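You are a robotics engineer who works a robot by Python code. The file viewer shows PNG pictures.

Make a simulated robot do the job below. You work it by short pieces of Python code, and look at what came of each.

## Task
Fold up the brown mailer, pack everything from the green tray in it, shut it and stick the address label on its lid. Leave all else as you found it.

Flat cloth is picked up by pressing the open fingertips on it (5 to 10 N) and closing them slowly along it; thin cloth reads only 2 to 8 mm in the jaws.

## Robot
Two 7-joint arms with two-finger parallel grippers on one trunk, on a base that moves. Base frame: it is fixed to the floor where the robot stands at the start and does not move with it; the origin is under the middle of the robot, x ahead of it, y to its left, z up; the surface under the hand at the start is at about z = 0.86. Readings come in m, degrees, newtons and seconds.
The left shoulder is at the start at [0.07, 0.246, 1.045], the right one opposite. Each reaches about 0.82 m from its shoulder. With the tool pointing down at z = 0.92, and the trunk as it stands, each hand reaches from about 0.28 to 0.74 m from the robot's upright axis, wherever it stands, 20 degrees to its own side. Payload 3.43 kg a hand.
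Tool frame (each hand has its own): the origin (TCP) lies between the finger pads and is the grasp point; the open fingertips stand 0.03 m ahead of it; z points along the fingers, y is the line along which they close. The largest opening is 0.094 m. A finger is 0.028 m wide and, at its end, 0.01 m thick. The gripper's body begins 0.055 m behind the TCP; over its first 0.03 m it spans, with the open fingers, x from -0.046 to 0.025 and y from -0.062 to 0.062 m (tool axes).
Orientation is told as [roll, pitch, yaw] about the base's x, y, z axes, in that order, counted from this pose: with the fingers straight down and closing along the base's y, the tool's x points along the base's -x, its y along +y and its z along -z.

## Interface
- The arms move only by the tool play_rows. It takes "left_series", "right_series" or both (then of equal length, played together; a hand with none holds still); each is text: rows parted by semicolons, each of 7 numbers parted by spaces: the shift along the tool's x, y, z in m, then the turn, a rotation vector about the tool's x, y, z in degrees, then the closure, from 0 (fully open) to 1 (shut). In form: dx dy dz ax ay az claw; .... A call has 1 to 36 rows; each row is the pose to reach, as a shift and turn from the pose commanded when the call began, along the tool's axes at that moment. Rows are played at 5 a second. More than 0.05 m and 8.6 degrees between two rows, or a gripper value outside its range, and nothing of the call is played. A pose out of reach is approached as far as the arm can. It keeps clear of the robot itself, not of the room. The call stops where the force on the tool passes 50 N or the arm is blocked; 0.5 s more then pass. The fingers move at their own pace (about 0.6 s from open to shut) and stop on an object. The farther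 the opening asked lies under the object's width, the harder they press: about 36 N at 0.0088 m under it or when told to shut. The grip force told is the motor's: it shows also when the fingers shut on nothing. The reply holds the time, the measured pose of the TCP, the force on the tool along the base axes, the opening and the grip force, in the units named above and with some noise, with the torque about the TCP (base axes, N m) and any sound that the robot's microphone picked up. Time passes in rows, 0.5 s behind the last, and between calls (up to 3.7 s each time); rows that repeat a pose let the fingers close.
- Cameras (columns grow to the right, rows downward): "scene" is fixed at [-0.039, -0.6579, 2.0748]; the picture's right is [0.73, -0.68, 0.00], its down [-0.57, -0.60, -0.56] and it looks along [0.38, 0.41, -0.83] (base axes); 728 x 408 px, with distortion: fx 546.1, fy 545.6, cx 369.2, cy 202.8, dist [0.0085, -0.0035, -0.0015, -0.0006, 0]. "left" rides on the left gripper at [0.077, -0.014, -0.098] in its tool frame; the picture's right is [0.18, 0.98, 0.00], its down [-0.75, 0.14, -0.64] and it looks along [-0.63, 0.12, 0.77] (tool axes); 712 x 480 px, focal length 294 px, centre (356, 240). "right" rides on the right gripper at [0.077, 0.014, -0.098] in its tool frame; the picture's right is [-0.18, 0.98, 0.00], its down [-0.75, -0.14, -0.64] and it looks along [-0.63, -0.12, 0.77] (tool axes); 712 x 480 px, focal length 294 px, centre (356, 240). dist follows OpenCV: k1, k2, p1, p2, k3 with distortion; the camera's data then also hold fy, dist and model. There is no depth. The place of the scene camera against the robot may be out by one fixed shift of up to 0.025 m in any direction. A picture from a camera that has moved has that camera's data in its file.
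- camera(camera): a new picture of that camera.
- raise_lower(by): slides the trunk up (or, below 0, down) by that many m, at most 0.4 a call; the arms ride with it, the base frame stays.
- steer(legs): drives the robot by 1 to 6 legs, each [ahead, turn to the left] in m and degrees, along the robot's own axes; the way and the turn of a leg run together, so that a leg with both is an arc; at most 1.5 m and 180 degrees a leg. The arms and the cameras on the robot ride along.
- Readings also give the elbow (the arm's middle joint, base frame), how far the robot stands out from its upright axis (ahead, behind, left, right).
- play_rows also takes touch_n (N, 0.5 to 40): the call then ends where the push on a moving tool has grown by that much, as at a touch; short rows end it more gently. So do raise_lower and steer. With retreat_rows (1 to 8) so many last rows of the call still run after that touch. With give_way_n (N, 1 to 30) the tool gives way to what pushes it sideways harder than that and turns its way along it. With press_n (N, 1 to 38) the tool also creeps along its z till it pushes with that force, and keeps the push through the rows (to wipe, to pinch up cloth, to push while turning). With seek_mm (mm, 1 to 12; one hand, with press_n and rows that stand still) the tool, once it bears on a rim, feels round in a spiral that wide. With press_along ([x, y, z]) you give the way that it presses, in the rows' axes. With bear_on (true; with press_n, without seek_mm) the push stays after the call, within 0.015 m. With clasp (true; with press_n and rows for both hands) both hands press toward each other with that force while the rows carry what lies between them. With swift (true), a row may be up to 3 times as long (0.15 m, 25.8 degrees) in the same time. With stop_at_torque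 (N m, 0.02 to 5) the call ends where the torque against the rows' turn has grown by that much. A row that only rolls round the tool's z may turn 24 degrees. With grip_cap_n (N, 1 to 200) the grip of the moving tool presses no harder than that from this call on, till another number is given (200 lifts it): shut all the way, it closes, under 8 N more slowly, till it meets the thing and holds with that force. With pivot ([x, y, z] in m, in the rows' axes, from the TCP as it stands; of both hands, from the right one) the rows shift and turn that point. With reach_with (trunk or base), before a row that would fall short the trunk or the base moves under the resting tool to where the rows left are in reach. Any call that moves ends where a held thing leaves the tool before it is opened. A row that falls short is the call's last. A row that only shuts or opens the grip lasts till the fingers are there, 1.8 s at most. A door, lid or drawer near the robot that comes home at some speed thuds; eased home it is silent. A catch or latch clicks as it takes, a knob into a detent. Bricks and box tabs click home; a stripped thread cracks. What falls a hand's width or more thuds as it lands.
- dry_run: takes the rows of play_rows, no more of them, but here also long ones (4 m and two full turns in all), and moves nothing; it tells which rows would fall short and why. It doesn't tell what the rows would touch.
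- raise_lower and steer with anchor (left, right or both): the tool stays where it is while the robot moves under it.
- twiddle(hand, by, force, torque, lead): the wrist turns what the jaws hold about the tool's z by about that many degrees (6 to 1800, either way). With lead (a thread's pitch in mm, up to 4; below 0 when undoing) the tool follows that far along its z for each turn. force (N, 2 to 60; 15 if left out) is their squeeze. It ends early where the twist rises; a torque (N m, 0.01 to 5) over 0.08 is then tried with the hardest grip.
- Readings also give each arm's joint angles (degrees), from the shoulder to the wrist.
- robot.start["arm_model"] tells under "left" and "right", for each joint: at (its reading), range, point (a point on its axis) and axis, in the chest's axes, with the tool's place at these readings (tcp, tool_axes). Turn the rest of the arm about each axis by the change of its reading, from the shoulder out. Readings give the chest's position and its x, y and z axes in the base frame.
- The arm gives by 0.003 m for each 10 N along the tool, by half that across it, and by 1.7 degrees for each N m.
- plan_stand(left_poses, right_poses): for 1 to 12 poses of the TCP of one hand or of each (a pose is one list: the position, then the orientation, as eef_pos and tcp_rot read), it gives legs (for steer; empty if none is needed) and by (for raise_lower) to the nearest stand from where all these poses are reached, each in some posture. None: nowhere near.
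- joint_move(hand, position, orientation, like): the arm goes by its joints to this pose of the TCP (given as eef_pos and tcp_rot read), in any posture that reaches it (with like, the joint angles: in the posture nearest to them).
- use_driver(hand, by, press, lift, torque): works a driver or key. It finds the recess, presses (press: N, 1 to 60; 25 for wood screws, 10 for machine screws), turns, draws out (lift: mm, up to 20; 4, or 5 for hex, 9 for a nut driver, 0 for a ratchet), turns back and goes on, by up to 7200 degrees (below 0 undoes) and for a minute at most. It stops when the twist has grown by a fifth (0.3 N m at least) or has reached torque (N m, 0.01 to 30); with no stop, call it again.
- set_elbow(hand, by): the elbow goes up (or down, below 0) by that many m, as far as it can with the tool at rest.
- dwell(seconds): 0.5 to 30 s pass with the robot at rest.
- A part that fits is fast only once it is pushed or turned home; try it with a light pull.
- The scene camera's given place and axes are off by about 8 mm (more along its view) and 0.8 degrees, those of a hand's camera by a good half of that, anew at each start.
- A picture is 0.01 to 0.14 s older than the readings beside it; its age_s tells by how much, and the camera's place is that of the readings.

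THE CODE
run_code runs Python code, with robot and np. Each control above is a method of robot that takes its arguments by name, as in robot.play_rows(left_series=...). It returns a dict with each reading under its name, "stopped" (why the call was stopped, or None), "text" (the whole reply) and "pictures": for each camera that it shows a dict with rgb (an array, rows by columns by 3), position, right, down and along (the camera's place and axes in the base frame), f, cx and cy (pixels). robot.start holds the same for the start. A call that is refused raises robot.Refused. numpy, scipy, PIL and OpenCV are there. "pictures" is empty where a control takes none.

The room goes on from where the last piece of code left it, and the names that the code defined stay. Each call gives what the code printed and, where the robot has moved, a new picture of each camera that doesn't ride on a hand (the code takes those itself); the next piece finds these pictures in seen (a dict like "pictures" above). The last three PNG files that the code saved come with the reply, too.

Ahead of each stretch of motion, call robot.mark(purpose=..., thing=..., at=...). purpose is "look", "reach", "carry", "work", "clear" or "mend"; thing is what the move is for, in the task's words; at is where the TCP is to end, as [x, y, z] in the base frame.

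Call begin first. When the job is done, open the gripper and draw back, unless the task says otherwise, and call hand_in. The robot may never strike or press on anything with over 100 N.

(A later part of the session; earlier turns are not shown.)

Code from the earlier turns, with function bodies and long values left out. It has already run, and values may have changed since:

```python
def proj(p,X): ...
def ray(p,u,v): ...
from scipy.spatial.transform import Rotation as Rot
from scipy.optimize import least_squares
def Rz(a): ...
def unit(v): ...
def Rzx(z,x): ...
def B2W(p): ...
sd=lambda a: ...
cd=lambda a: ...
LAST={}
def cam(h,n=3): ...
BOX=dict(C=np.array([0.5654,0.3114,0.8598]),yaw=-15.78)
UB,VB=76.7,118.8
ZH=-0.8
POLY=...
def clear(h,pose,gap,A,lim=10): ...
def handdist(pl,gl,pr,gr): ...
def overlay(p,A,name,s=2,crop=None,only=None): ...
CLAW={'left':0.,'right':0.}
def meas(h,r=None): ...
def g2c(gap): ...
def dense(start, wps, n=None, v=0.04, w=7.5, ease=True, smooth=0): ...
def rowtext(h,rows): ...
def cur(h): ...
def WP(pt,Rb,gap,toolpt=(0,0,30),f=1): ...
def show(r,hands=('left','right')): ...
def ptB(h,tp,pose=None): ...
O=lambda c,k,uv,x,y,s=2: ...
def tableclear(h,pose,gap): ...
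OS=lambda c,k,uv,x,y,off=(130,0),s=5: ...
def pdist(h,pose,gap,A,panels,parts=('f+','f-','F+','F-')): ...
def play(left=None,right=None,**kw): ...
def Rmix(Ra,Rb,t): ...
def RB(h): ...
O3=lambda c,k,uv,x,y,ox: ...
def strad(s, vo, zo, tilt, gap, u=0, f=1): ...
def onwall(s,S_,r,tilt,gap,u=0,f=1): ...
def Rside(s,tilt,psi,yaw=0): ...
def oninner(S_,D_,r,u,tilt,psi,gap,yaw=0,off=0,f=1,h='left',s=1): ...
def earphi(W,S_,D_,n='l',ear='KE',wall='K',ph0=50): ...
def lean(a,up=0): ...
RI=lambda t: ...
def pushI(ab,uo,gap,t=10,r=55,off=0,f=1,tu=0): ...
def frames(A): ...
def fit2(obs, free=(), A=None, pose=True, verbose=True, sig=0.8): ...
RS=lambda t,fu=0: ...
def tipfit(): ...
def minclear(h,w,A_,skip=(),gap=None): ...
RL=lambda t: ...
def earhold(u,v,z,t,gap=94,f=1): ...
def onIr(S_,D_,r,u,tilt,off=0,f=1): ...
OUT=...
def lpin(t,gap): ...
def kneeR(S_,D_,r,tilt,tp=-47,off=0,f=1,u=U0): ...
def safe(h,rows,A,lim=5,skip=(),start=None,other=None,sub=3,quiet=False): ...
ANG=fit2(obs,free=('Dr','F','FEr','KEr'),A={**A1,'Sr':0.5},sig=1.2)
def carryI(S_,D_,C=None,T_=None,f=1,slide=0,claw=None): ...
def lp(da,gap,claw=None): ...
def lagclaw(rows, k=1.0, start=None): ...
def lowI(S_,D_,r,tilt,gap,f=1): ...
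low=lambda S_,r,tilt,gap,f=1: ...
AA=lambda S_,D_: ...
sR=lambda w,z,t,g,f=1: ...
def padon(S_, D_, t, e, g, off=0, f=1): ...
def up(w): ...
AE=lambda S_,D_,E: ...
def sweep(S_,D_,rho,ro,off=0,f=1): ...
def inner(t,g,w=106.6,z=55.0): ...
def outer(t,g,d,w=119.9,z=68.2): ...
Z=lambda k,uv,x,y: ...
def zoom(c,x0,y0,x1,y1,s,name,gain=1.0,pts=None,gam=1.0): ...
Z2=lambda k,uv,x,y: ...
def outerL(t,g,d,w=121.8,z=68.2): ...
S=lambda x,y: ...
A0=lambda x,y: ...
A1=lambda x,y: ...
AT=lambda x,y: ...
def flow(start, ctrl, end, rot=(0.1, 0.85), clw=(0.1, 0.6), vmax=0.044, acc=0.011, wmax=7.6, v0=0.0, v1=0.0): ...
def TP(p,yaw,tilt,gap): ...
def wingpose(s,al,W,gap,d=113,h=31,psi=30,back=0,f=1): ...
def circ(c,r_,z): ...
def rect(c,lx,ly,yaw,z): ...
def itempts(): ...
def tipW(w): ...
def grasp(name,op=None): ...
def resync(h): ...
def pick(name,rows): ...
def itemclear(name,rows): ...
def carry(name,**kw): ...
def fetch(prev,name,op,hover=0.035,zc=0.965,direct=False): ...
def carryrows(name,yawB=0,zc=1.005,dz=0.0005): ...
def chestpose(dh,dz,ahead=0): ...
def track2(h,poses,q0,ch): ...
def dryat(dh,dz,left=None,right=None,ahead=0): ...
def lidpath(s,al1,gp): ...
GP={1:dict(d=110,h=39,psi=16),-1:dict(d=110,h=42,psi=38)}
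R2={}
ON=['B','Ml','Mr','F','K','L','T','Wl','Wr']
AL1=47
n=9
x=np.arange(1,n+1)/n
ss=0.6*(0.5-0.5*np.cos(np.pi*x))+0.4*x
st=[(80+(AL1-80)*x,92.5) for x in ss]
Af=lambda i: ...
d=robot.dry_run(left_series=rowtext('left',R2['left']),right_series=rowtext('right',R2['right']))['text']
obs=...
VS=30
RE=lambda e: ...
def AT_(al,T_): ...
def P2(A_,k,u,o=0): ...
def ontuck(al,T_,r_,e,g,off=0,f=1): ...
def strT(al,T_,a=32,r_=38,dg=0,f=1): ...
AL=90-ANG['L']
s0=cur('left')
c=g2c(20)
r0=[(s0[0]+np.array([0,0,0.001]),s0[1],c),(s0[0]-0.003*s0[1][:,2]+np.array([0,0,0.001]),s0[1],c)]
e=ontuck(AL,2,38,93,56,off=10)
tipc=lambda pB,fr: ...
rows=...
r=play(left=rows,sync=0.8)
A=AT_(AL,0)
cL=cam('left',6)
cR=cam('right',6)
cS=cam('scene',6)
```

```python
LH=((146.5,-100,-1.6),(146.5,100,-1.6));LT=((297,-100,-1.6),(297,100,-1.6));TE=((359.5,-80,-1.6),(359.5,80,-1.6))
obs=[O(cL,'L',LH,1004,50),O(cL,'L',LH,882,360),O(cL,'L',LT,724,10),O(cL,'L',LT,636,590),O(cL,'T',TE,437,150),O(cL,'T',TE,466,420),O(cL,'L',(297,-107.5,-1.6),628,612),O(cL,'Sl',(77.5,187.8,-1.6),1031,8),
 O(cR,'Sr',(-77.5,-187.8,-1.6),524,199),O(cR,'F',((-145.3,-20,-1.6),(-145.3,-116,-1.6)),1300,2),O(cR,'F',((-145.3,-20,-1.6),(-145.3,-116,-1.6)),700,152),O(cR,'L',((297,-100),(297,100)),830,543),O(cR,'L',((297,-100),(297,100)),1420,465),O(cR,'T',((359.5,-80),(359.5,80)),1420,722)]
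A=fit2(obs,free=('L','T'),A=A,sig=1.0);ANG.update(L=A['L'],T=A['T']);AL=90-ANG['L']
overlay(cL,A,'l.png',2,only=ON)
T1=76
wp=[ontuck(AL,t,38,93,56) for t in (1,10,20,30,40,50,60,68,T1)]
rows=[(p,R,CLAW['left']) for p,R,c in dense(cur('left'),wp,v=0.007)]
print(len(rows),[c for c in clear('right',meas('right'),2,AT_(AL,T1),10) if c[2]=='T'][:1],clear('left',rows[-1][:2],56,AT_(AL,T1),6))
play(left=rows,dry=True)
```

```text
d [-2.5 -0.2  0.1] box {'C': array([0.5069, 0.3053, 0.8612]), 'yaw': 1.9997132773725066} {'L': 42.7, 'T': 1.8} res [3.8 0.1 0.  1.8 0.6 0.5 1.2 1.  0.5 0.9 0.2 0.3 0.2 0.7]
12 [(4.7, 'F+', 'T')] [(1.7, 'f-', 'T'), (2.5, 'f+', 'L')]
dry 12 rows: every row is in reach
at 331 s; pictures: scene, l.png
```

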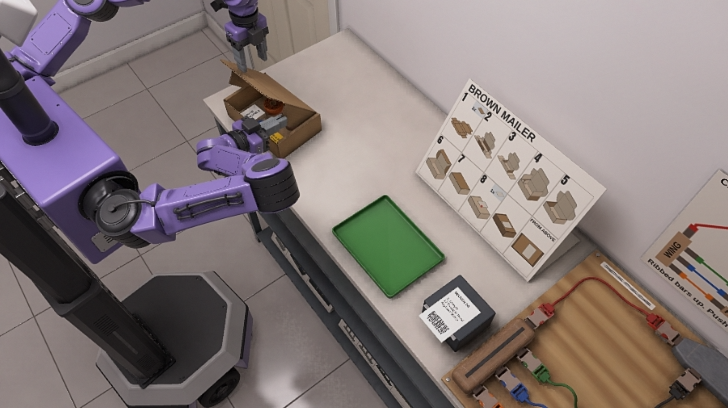

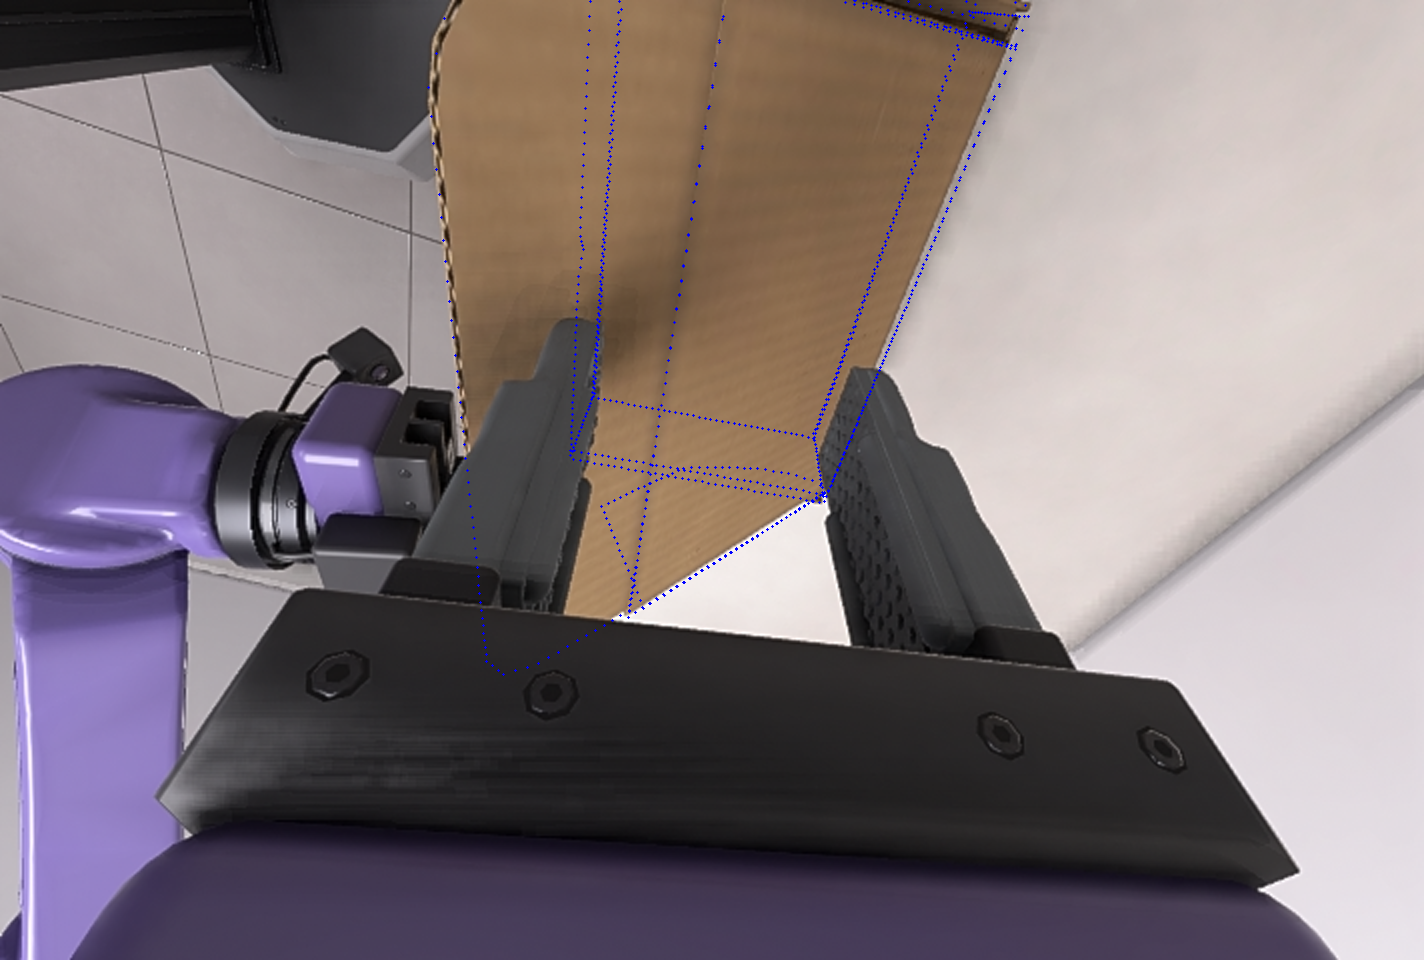

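```python
robot.mark(purpose='work',thing='mailer tuck flap',at=np.round(rows[-1][0],3).tolist())
r=play(left=rows,sync=0)
A=AT_(AL,T1)
cL=cam('left',6);cR=cam('right',6);cS=cam('scene',6)
overlay(cL,A,'l.png',2,only=ON);overlay(cR,A,'r.png',2,only=ON);overlay(cS,A,'s.png',5,(130,0,370,180),only=ON)
```

```text
t 333.7 stopped: None
  >> stops so far: 1, the hardest at 82 N
  left tipB [-31.6  29.7 164.9] [ -3.3  -0.2 -88. ] F_B [-2.  -1.1  6.1] T [-0.01, 0.26, 0.0] gap 0.0564 1.6 q [120, 5, 62, 67, -19, -100, -8]
  right tipB [ -32.3 -105.3  122.6] [  9.8 -80.6  -9.3] F_B [1.1 2.2 0.3] T [-0.16, 0.01, 0.16] gap 0.0021 17.4 q [106, 40, 50, 132, -149, -106, 156]
  err left [-0.5 -0.   4.5] [-0.2   0.27  0.02]
at 334 s; pictures: scene, l.png, r.png, s.png
```

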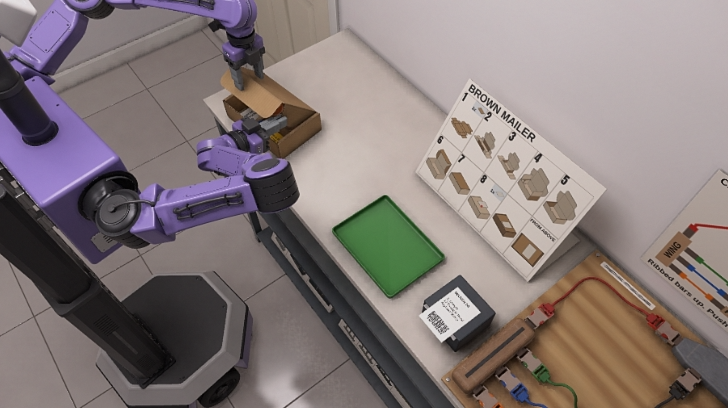

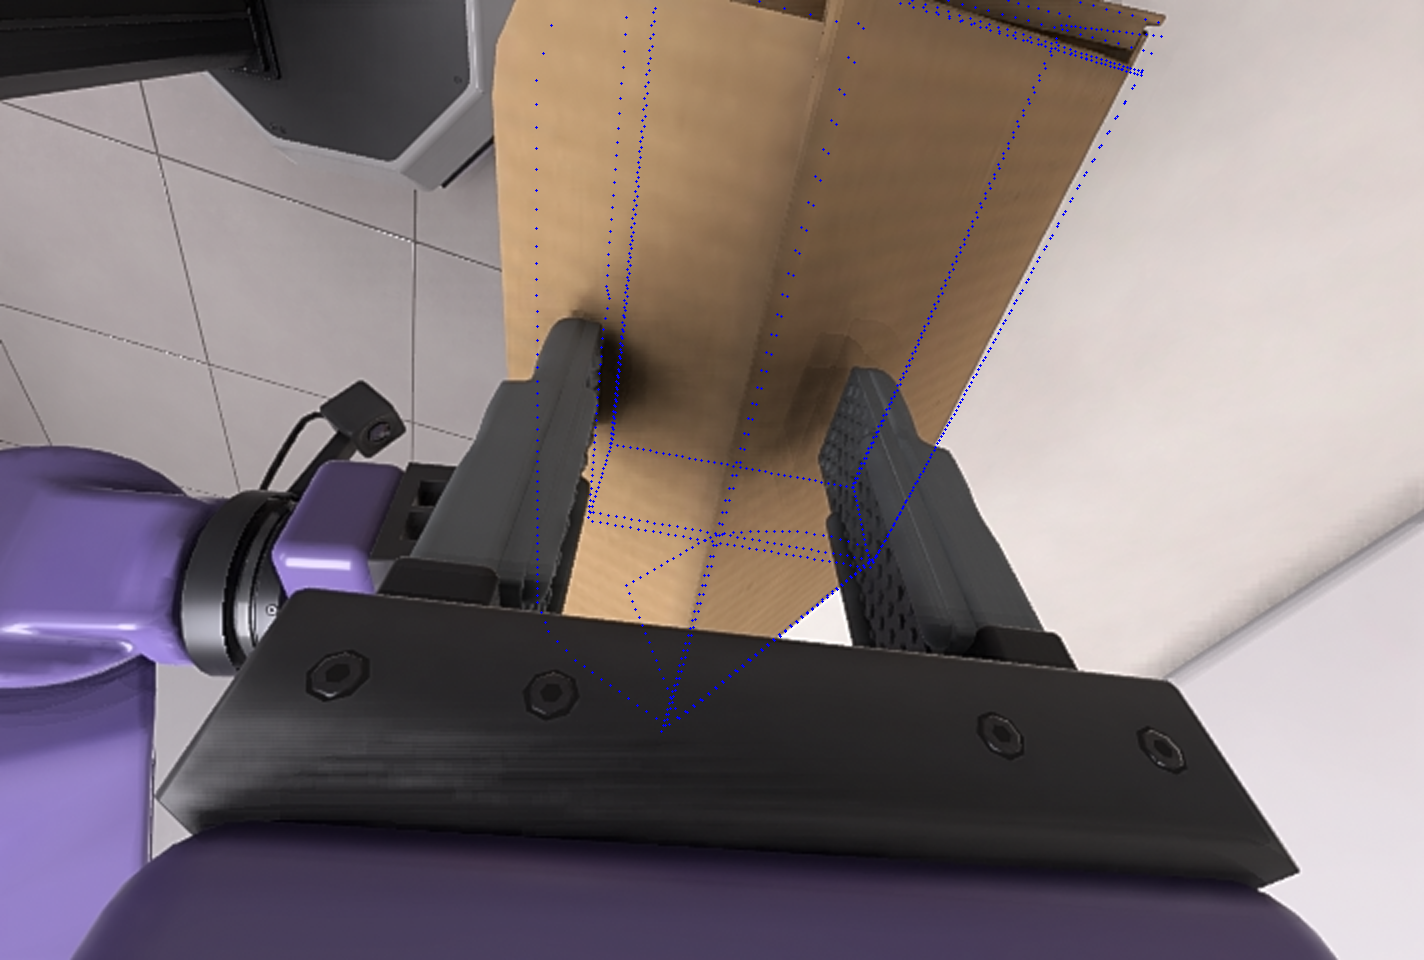

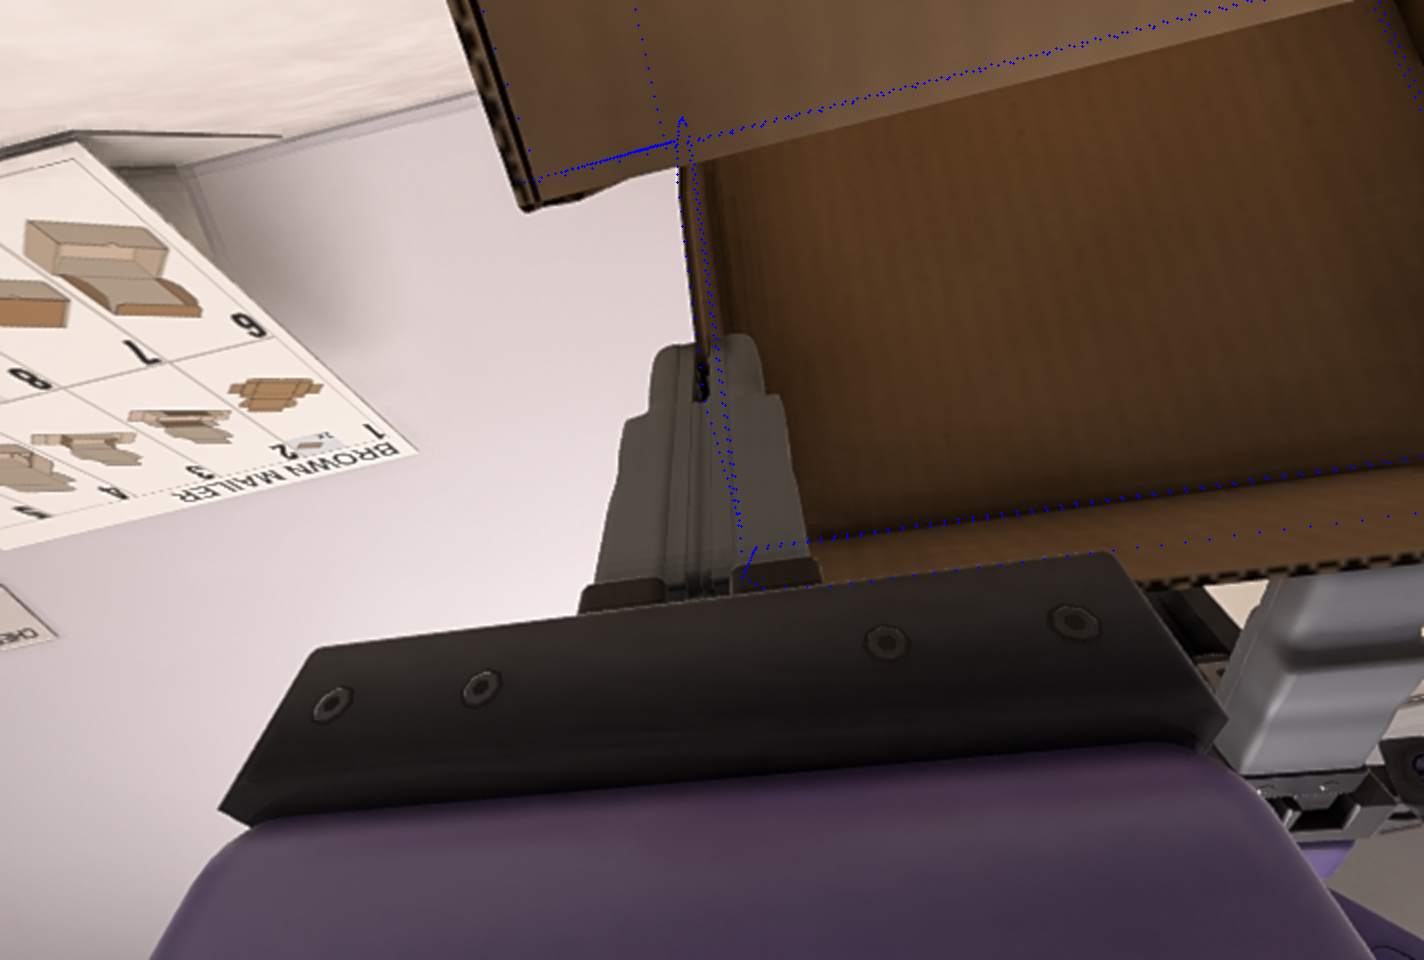

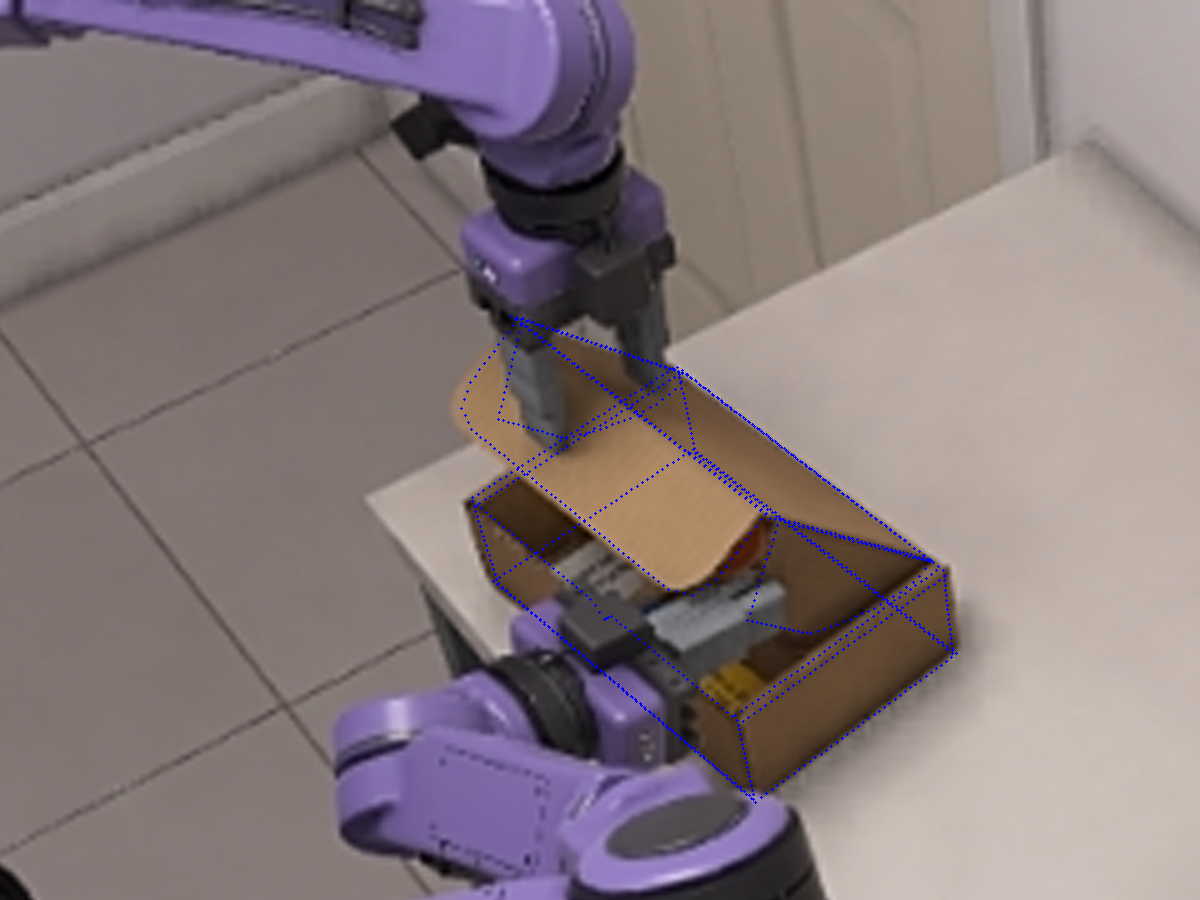

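```python
import inspect
cL=cam('left');cR=cam('right');cS=cam('scene')
A=AT_(AL,69)
overlay(cL,A,'l.png',2,only=ON);overlay(cR,A,'r.png',2,only=ON);overlay(cS,A,'s.png',5,(130,0,370,180),only=ON)
print(cur('left'));print(meas('left'))
```

```text
(array([0.4763, 0.3342, 1.0518]), array([[-0.0349,  0.998 , -0.0523],
       [ 0.9994,  0.0348, -0.0018],
       [ 0.    , -0.0523, -0.9986]]), 0.4042553191489362)
(array([0.4758, 0.3342, 1.0563]), array([[-0.0352,  0.9978, -0.057 ],
       [ 0.9994,  0.035 , -0.0054],
       [-0.0034, -0.0572, -0.9984]]))
at 334 s; pictures: l.png, r.png, s.png
```

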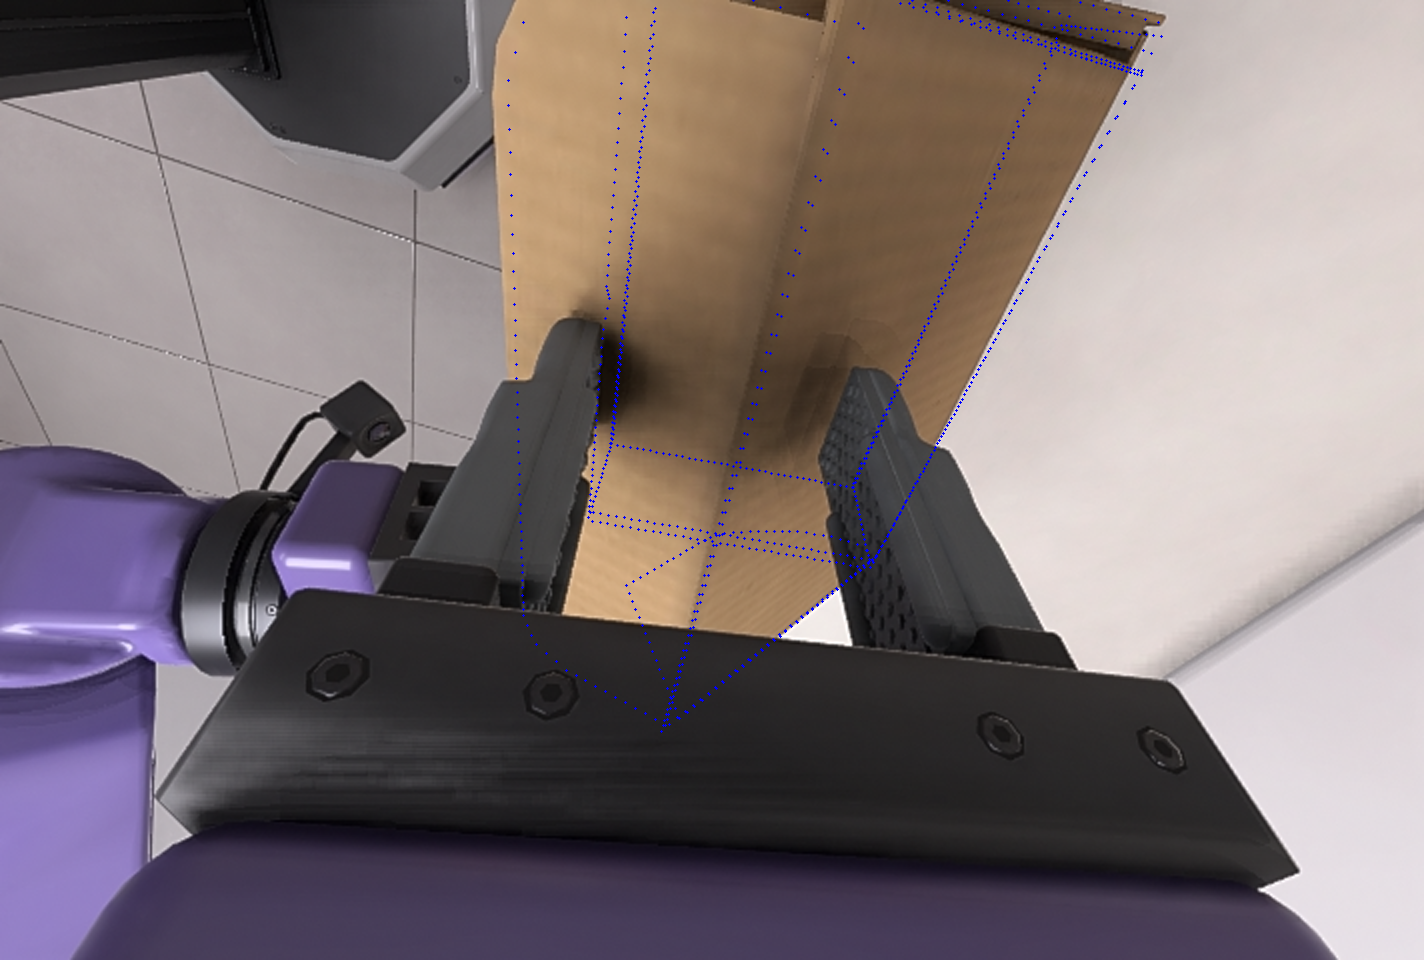

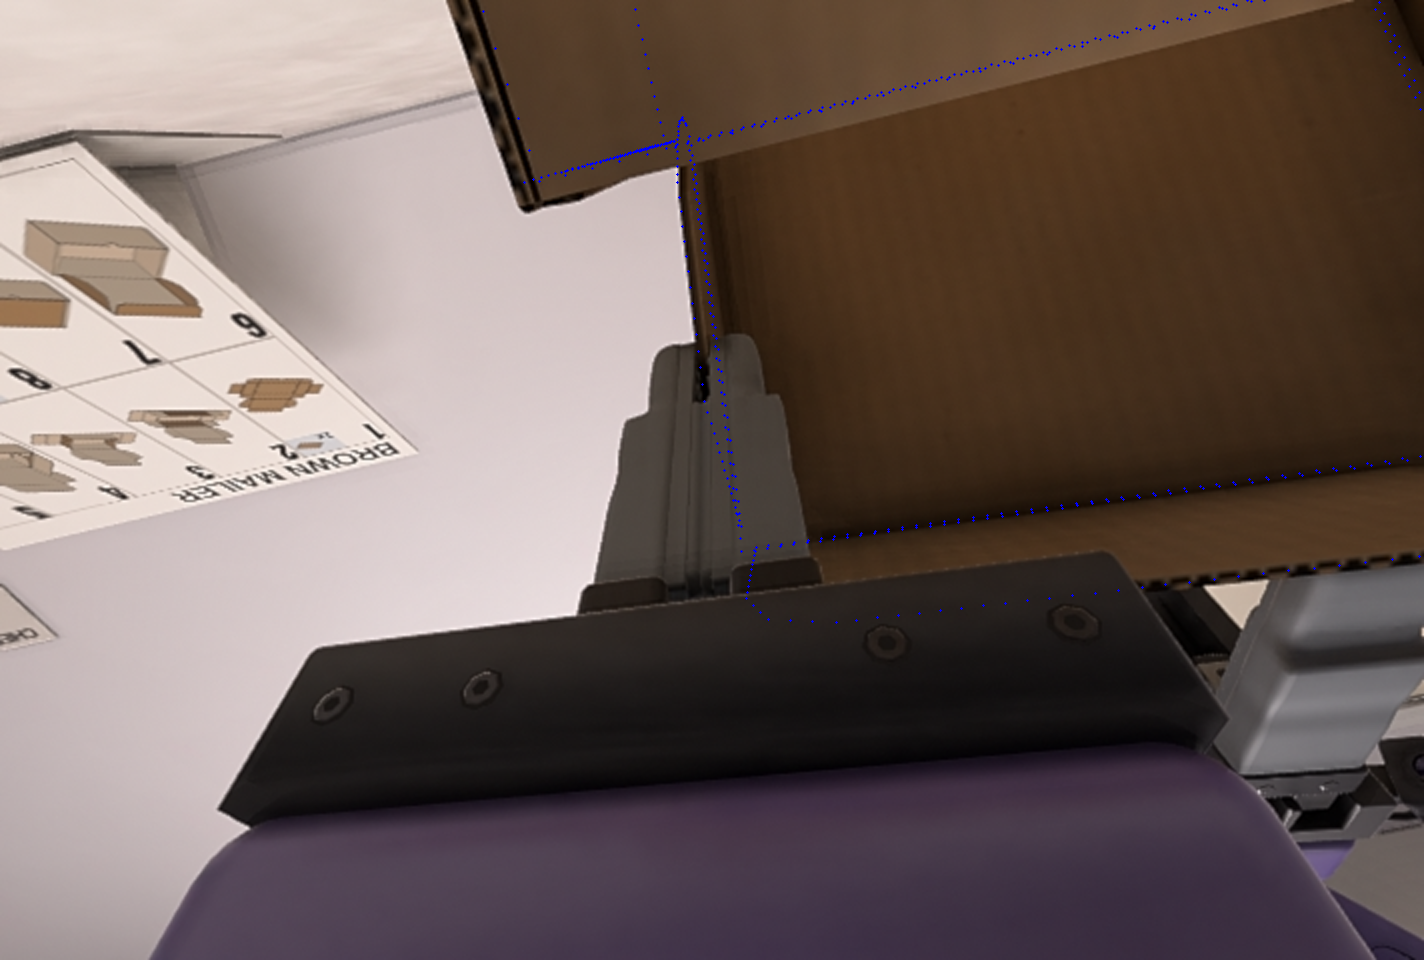

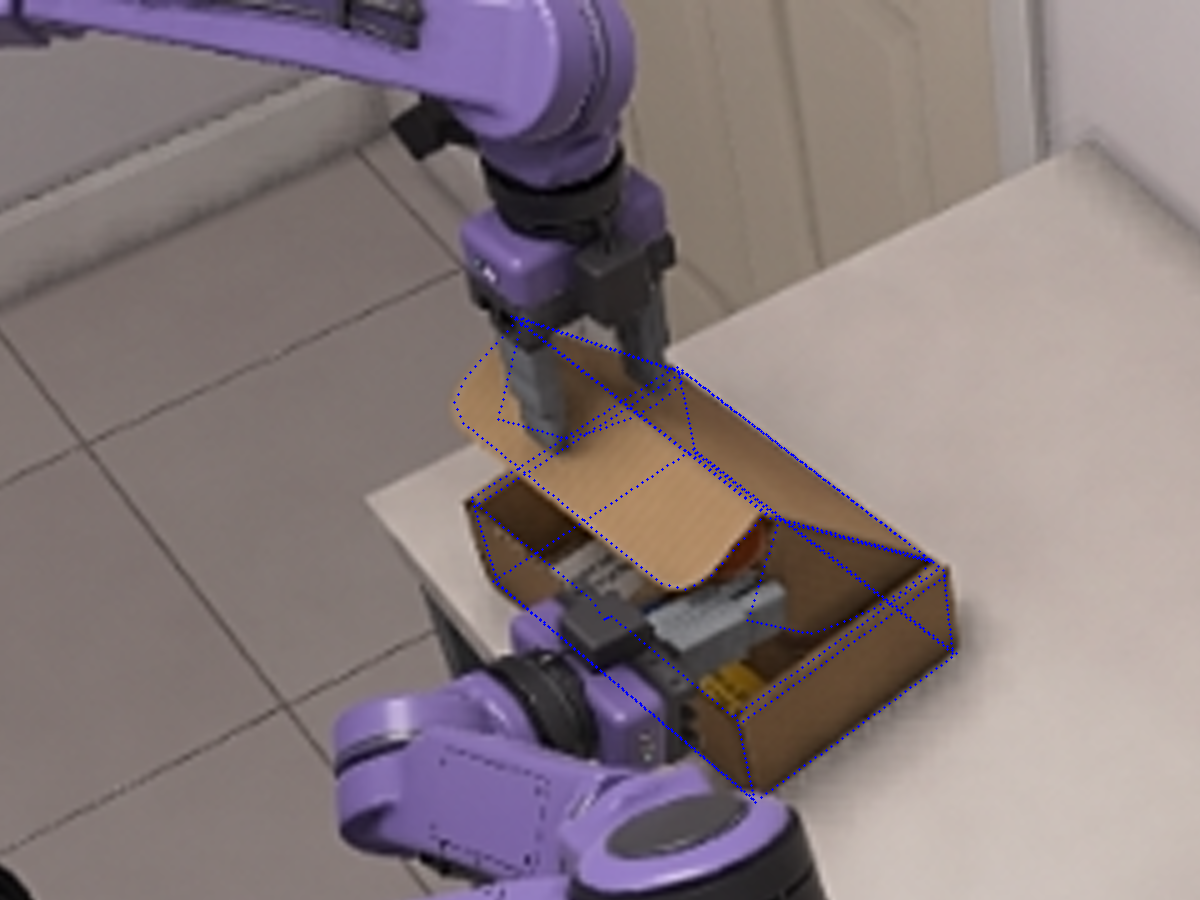

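```python
zoom(cL,200,0,600,330,3.5,'l.png');zoom(cR,200,0,712,320,2.8,'r.png',gain=1.5);zoom(cS,190,50,335,170,9,'s.png',gain=1.2)
```

```text
at 334 s; pictures: l.png, r.png, s.png
```

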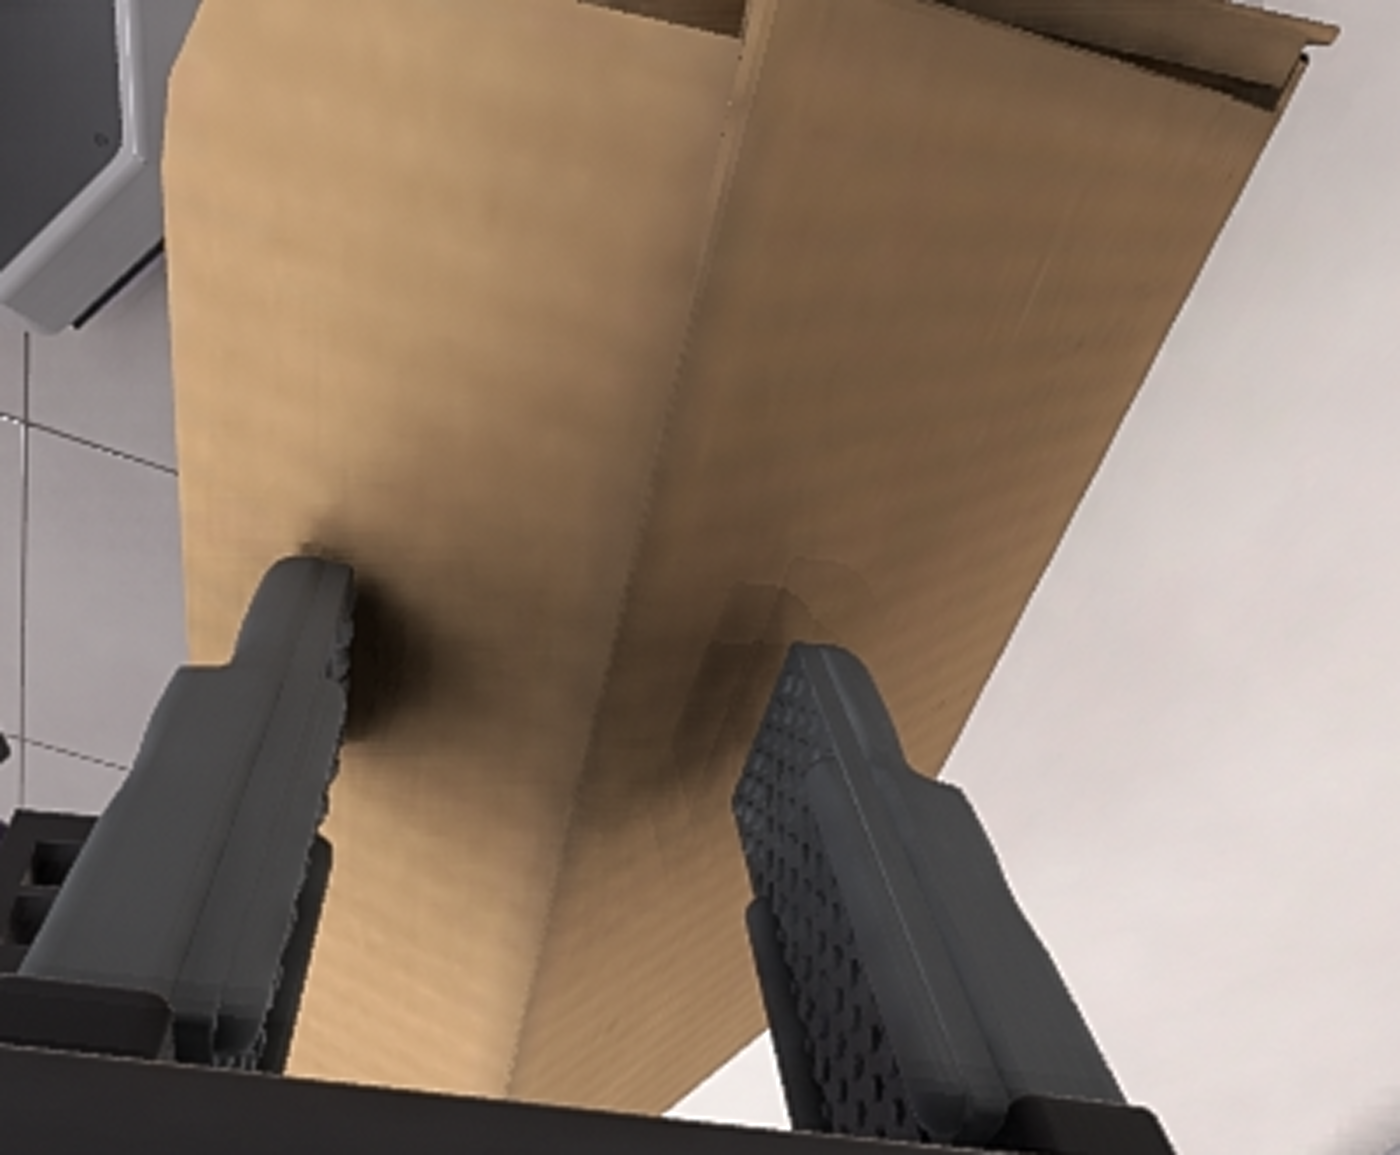

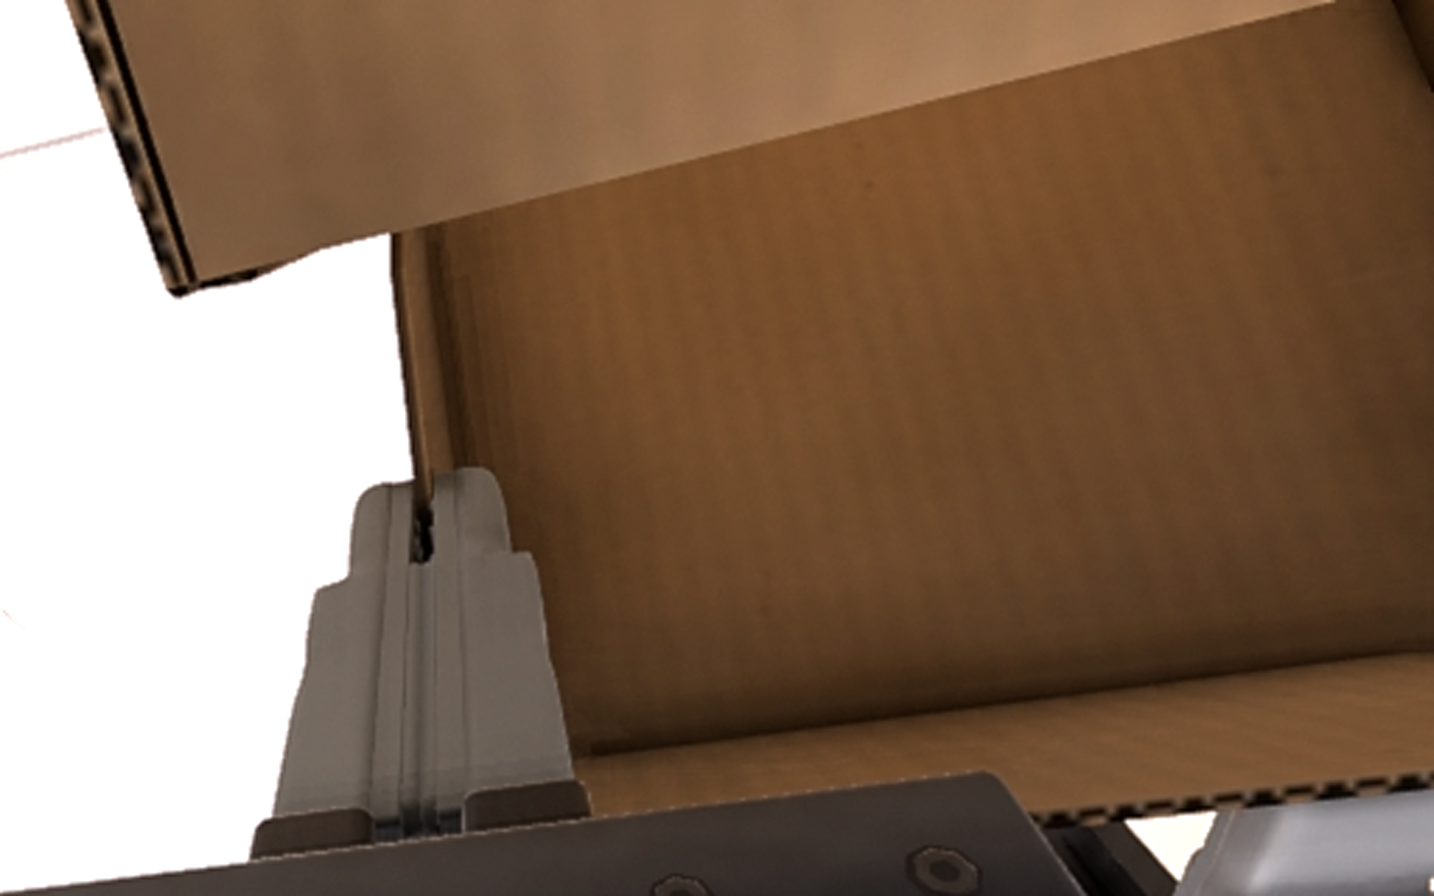

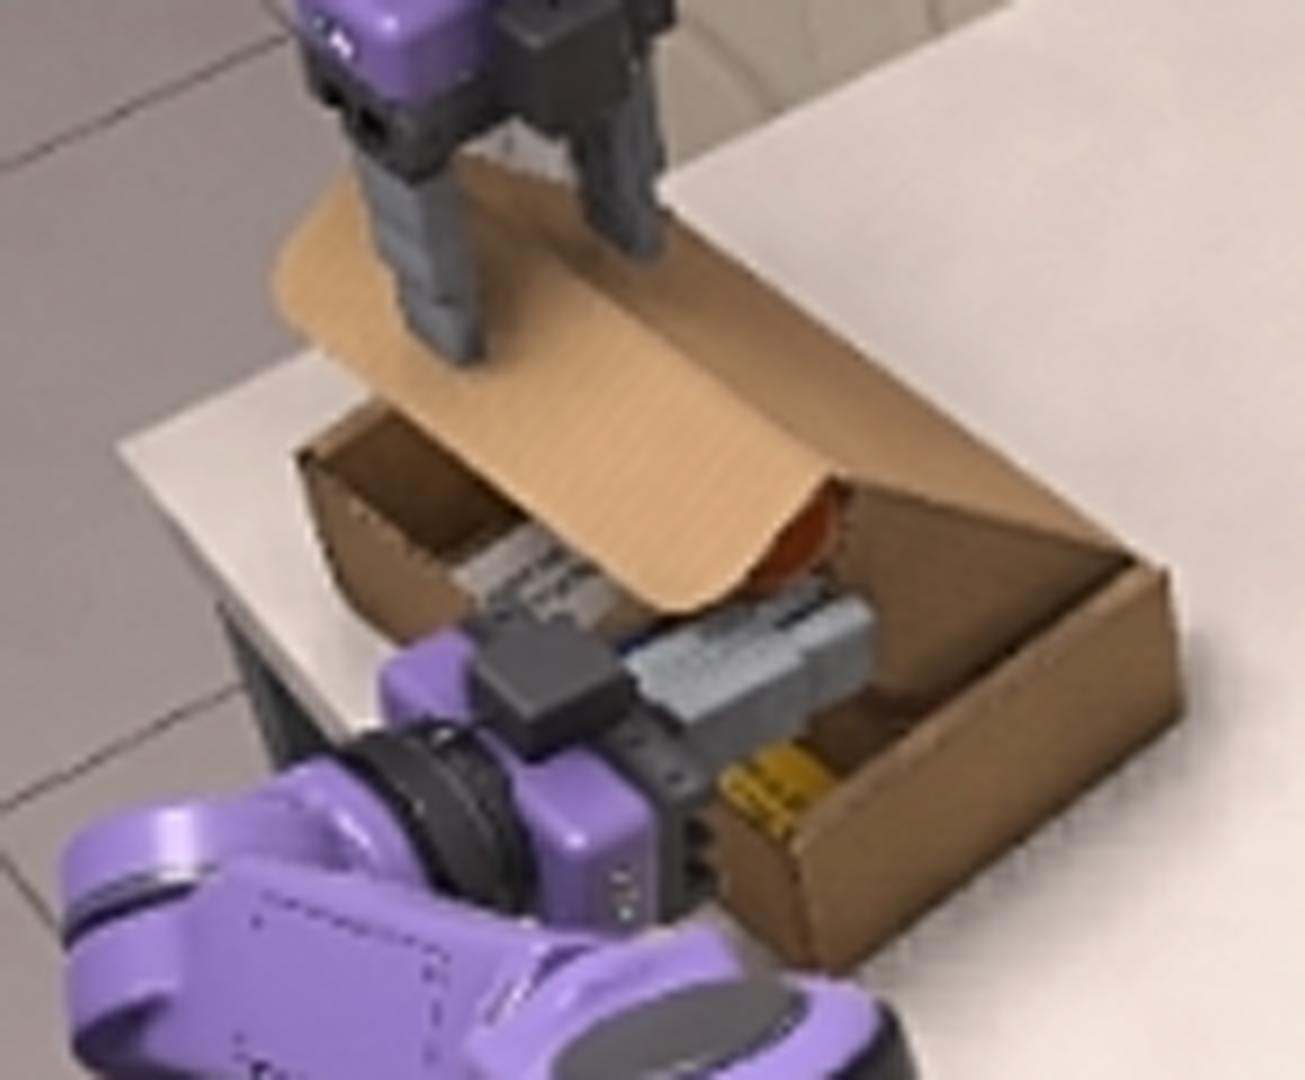

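```python
zl=lambda k,uv,x,y:(cL,k,uv,(200+x/3.5,y/3.5));zr=lambda k,uv,x,y:(cR,k,uv,(200+x/2.8,y/2.8));zs=lambda k,uv,x,y:(cS,k,uv,(190+x/9,50+y/9))
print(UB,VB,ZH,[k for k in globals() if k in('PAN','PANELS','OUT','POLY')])
for n in ['PAN','PANELS','OUT','POLY']:
    if n in globals():
        for k in ('F','T','L','Wl','Ml','Sl','K'): print(n,k,np.round(np.array(globals()[n][k]),1).tolist())
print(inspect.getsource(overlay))
```

```text
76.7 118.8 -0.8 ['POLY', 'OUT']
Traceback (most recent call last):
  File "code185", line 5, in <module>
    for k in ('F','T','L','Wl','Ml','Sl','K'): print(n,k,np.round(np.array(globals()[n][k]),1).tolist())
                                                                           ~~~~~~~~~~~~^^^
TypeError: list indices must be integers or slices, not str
at 334 s; pictures: none, as the robot has not moved
```

```python
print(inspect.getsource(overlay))
print(type(POLY),type(OUT))
for D in (POLY,OUT):
    if isinstance(D,dict):
        for k in D: 
            if k in ('F','T','L','Wl','Ml','Sl','K'): print(k,np.round(np.array(D[k]),1).tolist())
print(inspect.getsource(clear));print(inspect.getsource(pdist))
```

```text
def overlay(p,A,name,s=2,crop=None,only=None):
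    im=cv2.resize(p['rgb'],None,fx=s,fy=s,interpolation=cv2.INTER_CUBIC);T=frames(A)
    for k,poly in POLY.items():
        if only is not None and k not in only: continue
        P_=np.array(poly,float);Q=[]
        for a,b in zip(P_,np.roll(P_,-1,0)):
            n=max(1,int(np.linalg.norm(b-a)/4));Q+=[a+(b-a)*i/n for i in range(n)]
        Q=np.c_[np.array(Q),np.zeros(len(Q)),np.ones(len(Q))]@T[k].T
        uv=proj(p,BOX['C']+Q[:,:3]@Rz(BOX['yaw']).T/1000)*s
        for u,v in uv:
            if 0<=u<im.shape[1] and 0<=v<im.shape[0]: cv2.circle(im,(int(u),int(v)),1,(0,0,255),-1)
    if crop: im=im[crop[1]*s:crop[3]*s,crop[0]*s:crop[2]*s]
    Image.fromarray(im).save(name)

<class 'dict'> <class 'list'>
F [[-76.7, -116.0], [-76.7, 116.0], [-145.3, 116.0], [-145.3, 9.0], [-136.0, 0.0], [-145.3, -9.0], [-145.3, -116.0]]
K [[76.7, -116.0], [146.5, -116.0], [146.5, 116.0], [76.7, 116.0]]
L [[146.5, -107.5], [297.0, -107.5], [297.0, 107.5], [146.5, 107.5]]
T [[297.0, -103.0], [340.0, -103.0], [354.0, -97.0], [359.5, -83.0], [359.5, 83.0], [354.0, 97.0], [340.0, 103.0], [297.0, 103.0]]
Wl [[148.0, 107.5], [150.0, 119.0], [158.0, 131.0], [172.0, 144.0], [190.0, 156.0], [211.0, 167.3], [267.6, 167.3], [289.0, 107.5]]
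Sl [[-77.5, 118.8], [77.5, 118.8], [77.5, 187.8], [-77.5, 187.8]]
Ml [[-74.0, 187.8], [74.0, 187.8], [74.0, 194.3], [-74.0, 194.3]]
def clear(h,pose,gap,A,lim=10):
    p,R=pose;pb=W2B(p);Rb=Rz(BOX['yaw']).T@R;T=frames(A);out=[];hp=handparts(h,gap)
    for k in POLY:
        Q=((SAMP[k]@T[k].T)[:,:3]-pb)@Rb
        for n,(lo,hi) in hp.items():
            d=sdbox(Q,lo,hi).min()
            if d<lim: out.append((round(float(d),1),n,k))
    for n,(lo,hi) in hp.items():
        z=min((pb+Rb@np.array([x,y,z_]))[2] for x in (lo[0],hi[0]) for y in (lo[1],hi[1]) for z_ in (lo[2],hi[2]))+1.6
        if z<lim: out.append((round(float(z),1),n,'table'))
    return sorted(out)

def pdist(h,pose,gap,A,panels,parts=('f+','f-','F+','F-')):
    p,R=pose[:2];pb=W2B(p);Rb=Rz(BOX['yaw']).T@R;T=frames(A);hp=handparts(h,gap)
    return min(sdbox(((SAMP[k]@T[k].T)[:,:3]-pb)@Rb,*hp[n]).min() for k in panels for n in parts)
at 334 s; pictures: none, as the robot has not moved
```

```python
def fit6(obs,free,A,pr=(10,10,1.5,2,2,3),sig=0.8):
    cams=list({id(o[0]):o[0] for o in obs}.values());ids=[id(q) for q in cams]
    def res(x):
        C=BOX['C']+x[:3]/1000;R=Rz(BOX['yaw'])@Rot.from_rotvec(np.radians(x[3:6])).as_matrix();B=dict(A);B.update(zip(free,x[6:6+len(free)]));T=frames(B)
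        dv=x[6+len(free):].reshape(-1,3);out=[]
        for c,k,uv,px in obs:
            W_=lambda q:C+R@(T[k]@np.r_[q[0],q[1],q[2] if len(q)>2 else 0,1])[:3]/1000+dv[ids.index(id(c))]/1000
            if isinstance(uv[0],tuple):
                a,b=W_(uv[0]),W_(uv[1]);nn=unit(np.cross(a-c['position'],b-c['position']))
                out.append(np.array([nn@ray(c,*px)/(ray(c,*px)@c['along'])*c['f'],0])/0.7)
            else: out.append((proj(c,W_(uv))-np.array(px))/0.7)
        out.append(dv.ravel()/sig);out.append(x[:6]/np.array(pr));out.append((x[6:6+len(free)]-np.array([A[k] for k in free]))/30)
        return np.concatenate(out)
    s=least_squares(res,np.r_[np.zeros(6),[A[k] for k in free],np.zeros(3*len(cams))],loss='soft_l1');x=s.x
    print('d',np.round(x[:6],1),dict(zip(free,np.round(x[6:6+len(free)],1))),'dv',np.round(x[6+len(free):],1),'res',np.round(np.linalg.norm(res(x)[:2*len(obs)].reshape(-1,2),axis=1)*0.7,1))
    return x
KH=((146.5,-100,-1.6),(146.5,100,-1.6));LLe=((150,107.5,-1.6),(290,107.5,-1.6));TLe=((300,103,-1.6),(340,103,-1.6))
FT=((-145.3,-110,-1.6),(-145.3,110,-1.6));FRe=((-80,-116,-1.6),(-145,-116,-1.6));TI=((297,-100,0),(297,100,0))
obs=[zl('K',KH,1280,112),zl('K',KH,945,770),zl('K',KH,765,1030),zl('K',KH,665,1113),zl('L',LLe,920,0),zl('L',LLe,1275,108),
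 zl('L',LT,745,100),zl('L',LT,640,530),zl('L',LT,510,1090),zl('T',TE,163,170),zl('T',TE,188,660),zl('T',TLe,580,0),zl('T',TLe,742,40),
 zr('F',FT,200,279),zr('F',FT,1335,0),zr('F',FRe,110,0),zr('F',FRe,197,279),zr('L',TI,590,750),zr('L',TI,1434,652),zr('T',TE,1050,826),zr('T',TE,1434,790),
 zs('L',(297,-107.5,-1.6),840,478),zs('L',(146.5,-107.5,-1.6),1135,560),zs('T',TE,420,415),zs('T',TE,630,592),zs('L',LH,720,230),zs('L',LH,1100,530)]
x=fit6(obs,('L','T'),AT_(AL,69))
x=fit6(obs,('L','T','K'),AT_(AL,69),pr=(10,10,.1,.1,.1,3))
show(LAST) if False else None
print({k:LAST[k] for k in LAST if 'force' in k or 'torque' in k})
```

```text
d [-4.3  1.5  0.2  0.2  1.3  0.9] {'L': np.float64(43.9), 'T': np.float64(70.6)} dv [-0.3 -0.8 -1.  -0.1  0.3  0.3  0.3  0.3  0.4] res [ 0.   2.3  8.3 22.   2.   0.3  0.4  0.3  1.8  0.8  0.3  0.2  0.5  1.4  0.6  1.   1.1  2.   0.3  0.3  0.6  0.9  0.2  0.9  0.1  1.8  0.2]
d [-2.7  0.7  0.   0.   0.1  1. ] {'L': np.float64(43.6), 'T': np.float64(70.3), 'K': np.float64(89.3)} dv [-0.8 -0.5 -2.2  2.2  0.3  2.1 -0.2  0.2  0.1] res [ 0.4  1.6  9.2 22.9  2.   0.1  0.2  0.3  1.5  0.7  0.4  0.2  0.7  0.6  0.   0.8  0.9  3.   0.2  0.4  0.7  1.   0.6  0.7  0.4  1.6  0.2]
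{'left_ft_force': [-2.0, -1.2, 6.1], 'left_wrist_torque': [-0.01, 0.26, 0.0], 'left_grasp_force': 1.6, 'right_ft_force': [1.0, 2.2, 0.3], 'right_wrist_torque': [-0.16, 0.01, 0.16], 'right_grasp_force': 17.4, 'left_mean force': [-0.52, 0.83, 0.62], 'right_mean force': [0.13, -1.54, 0.07]}
at 334 s; pictures: none, as the robot has not moved
```

```python
r=robot.dwell(seconds=0.5);show(r);print(r['text'])
print(ptB('right',(0,0,30)),ptB('right',(0,0,30),meas('right')))
```

```text
t 334.2 stopped: None
  >> left_mean force: [-2.13, -1.5, 5.65]
  >> right_mean force: [1.12, 1.77, -0.34]
  >> stops so far: 1, the hardest at 82 N
  left tipB [-31.3  29.7 164.6] [ -3.2  -0.2 -88. ] F_B [-2.5 -2.3  5.9] T [-0.03, 0.22, 0.01] gap 0.0564 1.3 q [120, 5, 62, 67, -20, -100, -8]
  right tipB [ -32.4 -105.3  122.5] [  9.8 -80.5  -9.4] F_B [ 1.   1.2 -0.9] T [-0.13, 0.03, 0.13] gap 0.0021 17.9 q [106, 40, 50, 132, -148, -106, 156]
time: 334.2
left_eef_pos: [0.4762, 0.334, 1.0558]
left_tcp_rot: [-3.2, -0.2, -88.0]
left_ft_force: [-2.4, -2.4, 5.9]
left_mean force: [-2.13, -1.5, 5.65]
left_wrist_torque: [-0.03, 0.22, 0.01]
left_finger_gap: 0.0564
left_grasp_force: 1.3
left_joint angles: [119.5, 5.4, 61.8, 67.4, -19.5, -100.0, -8.0]
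left_elbow: [0.2559, 0.5708, 1.2803]
right_eef_pos: [0.4486, 0.1986, 0.9886]
right_tcp_rot: [9.8, -80.5, -9.4]
right_ft_force: [1.0, 1.2, -0.9]
right_mean force: [1.12, 1.77, -0.34]
right_wrist_torque: [-0.13, 0.03, 0.13]
right_finger_gap: 0.0021
right_grasp_force: 17.9
right_joint angles: [105.7, 39.7, 49.5, 132.3, -148.5, -106.5, 155.9]
right_elbow: [0.2504, -0.0882, 1.1946]
trunk travel left (down, up): [-0.727, 0.113]
robot x, y, heading: [-0.0723, 0.3155, 2.1]
stands out: [0.61, 0.272, 0.325, 0.491]
chest position: [-0.0691, 0.3132, 1.1475]
chest axes: [[0.9993, 0.0361, 0.0004], [-0.0361, 0.9993, 0.0001], [-0.0004, -0.0002, 1.0]]
stops so far: 1, the hardest at 82 N
[ -30.7839 -105.5022  120.8322] [ -33.0946 -104.5279  121.9695]
at 334 s; pictures: scene
```

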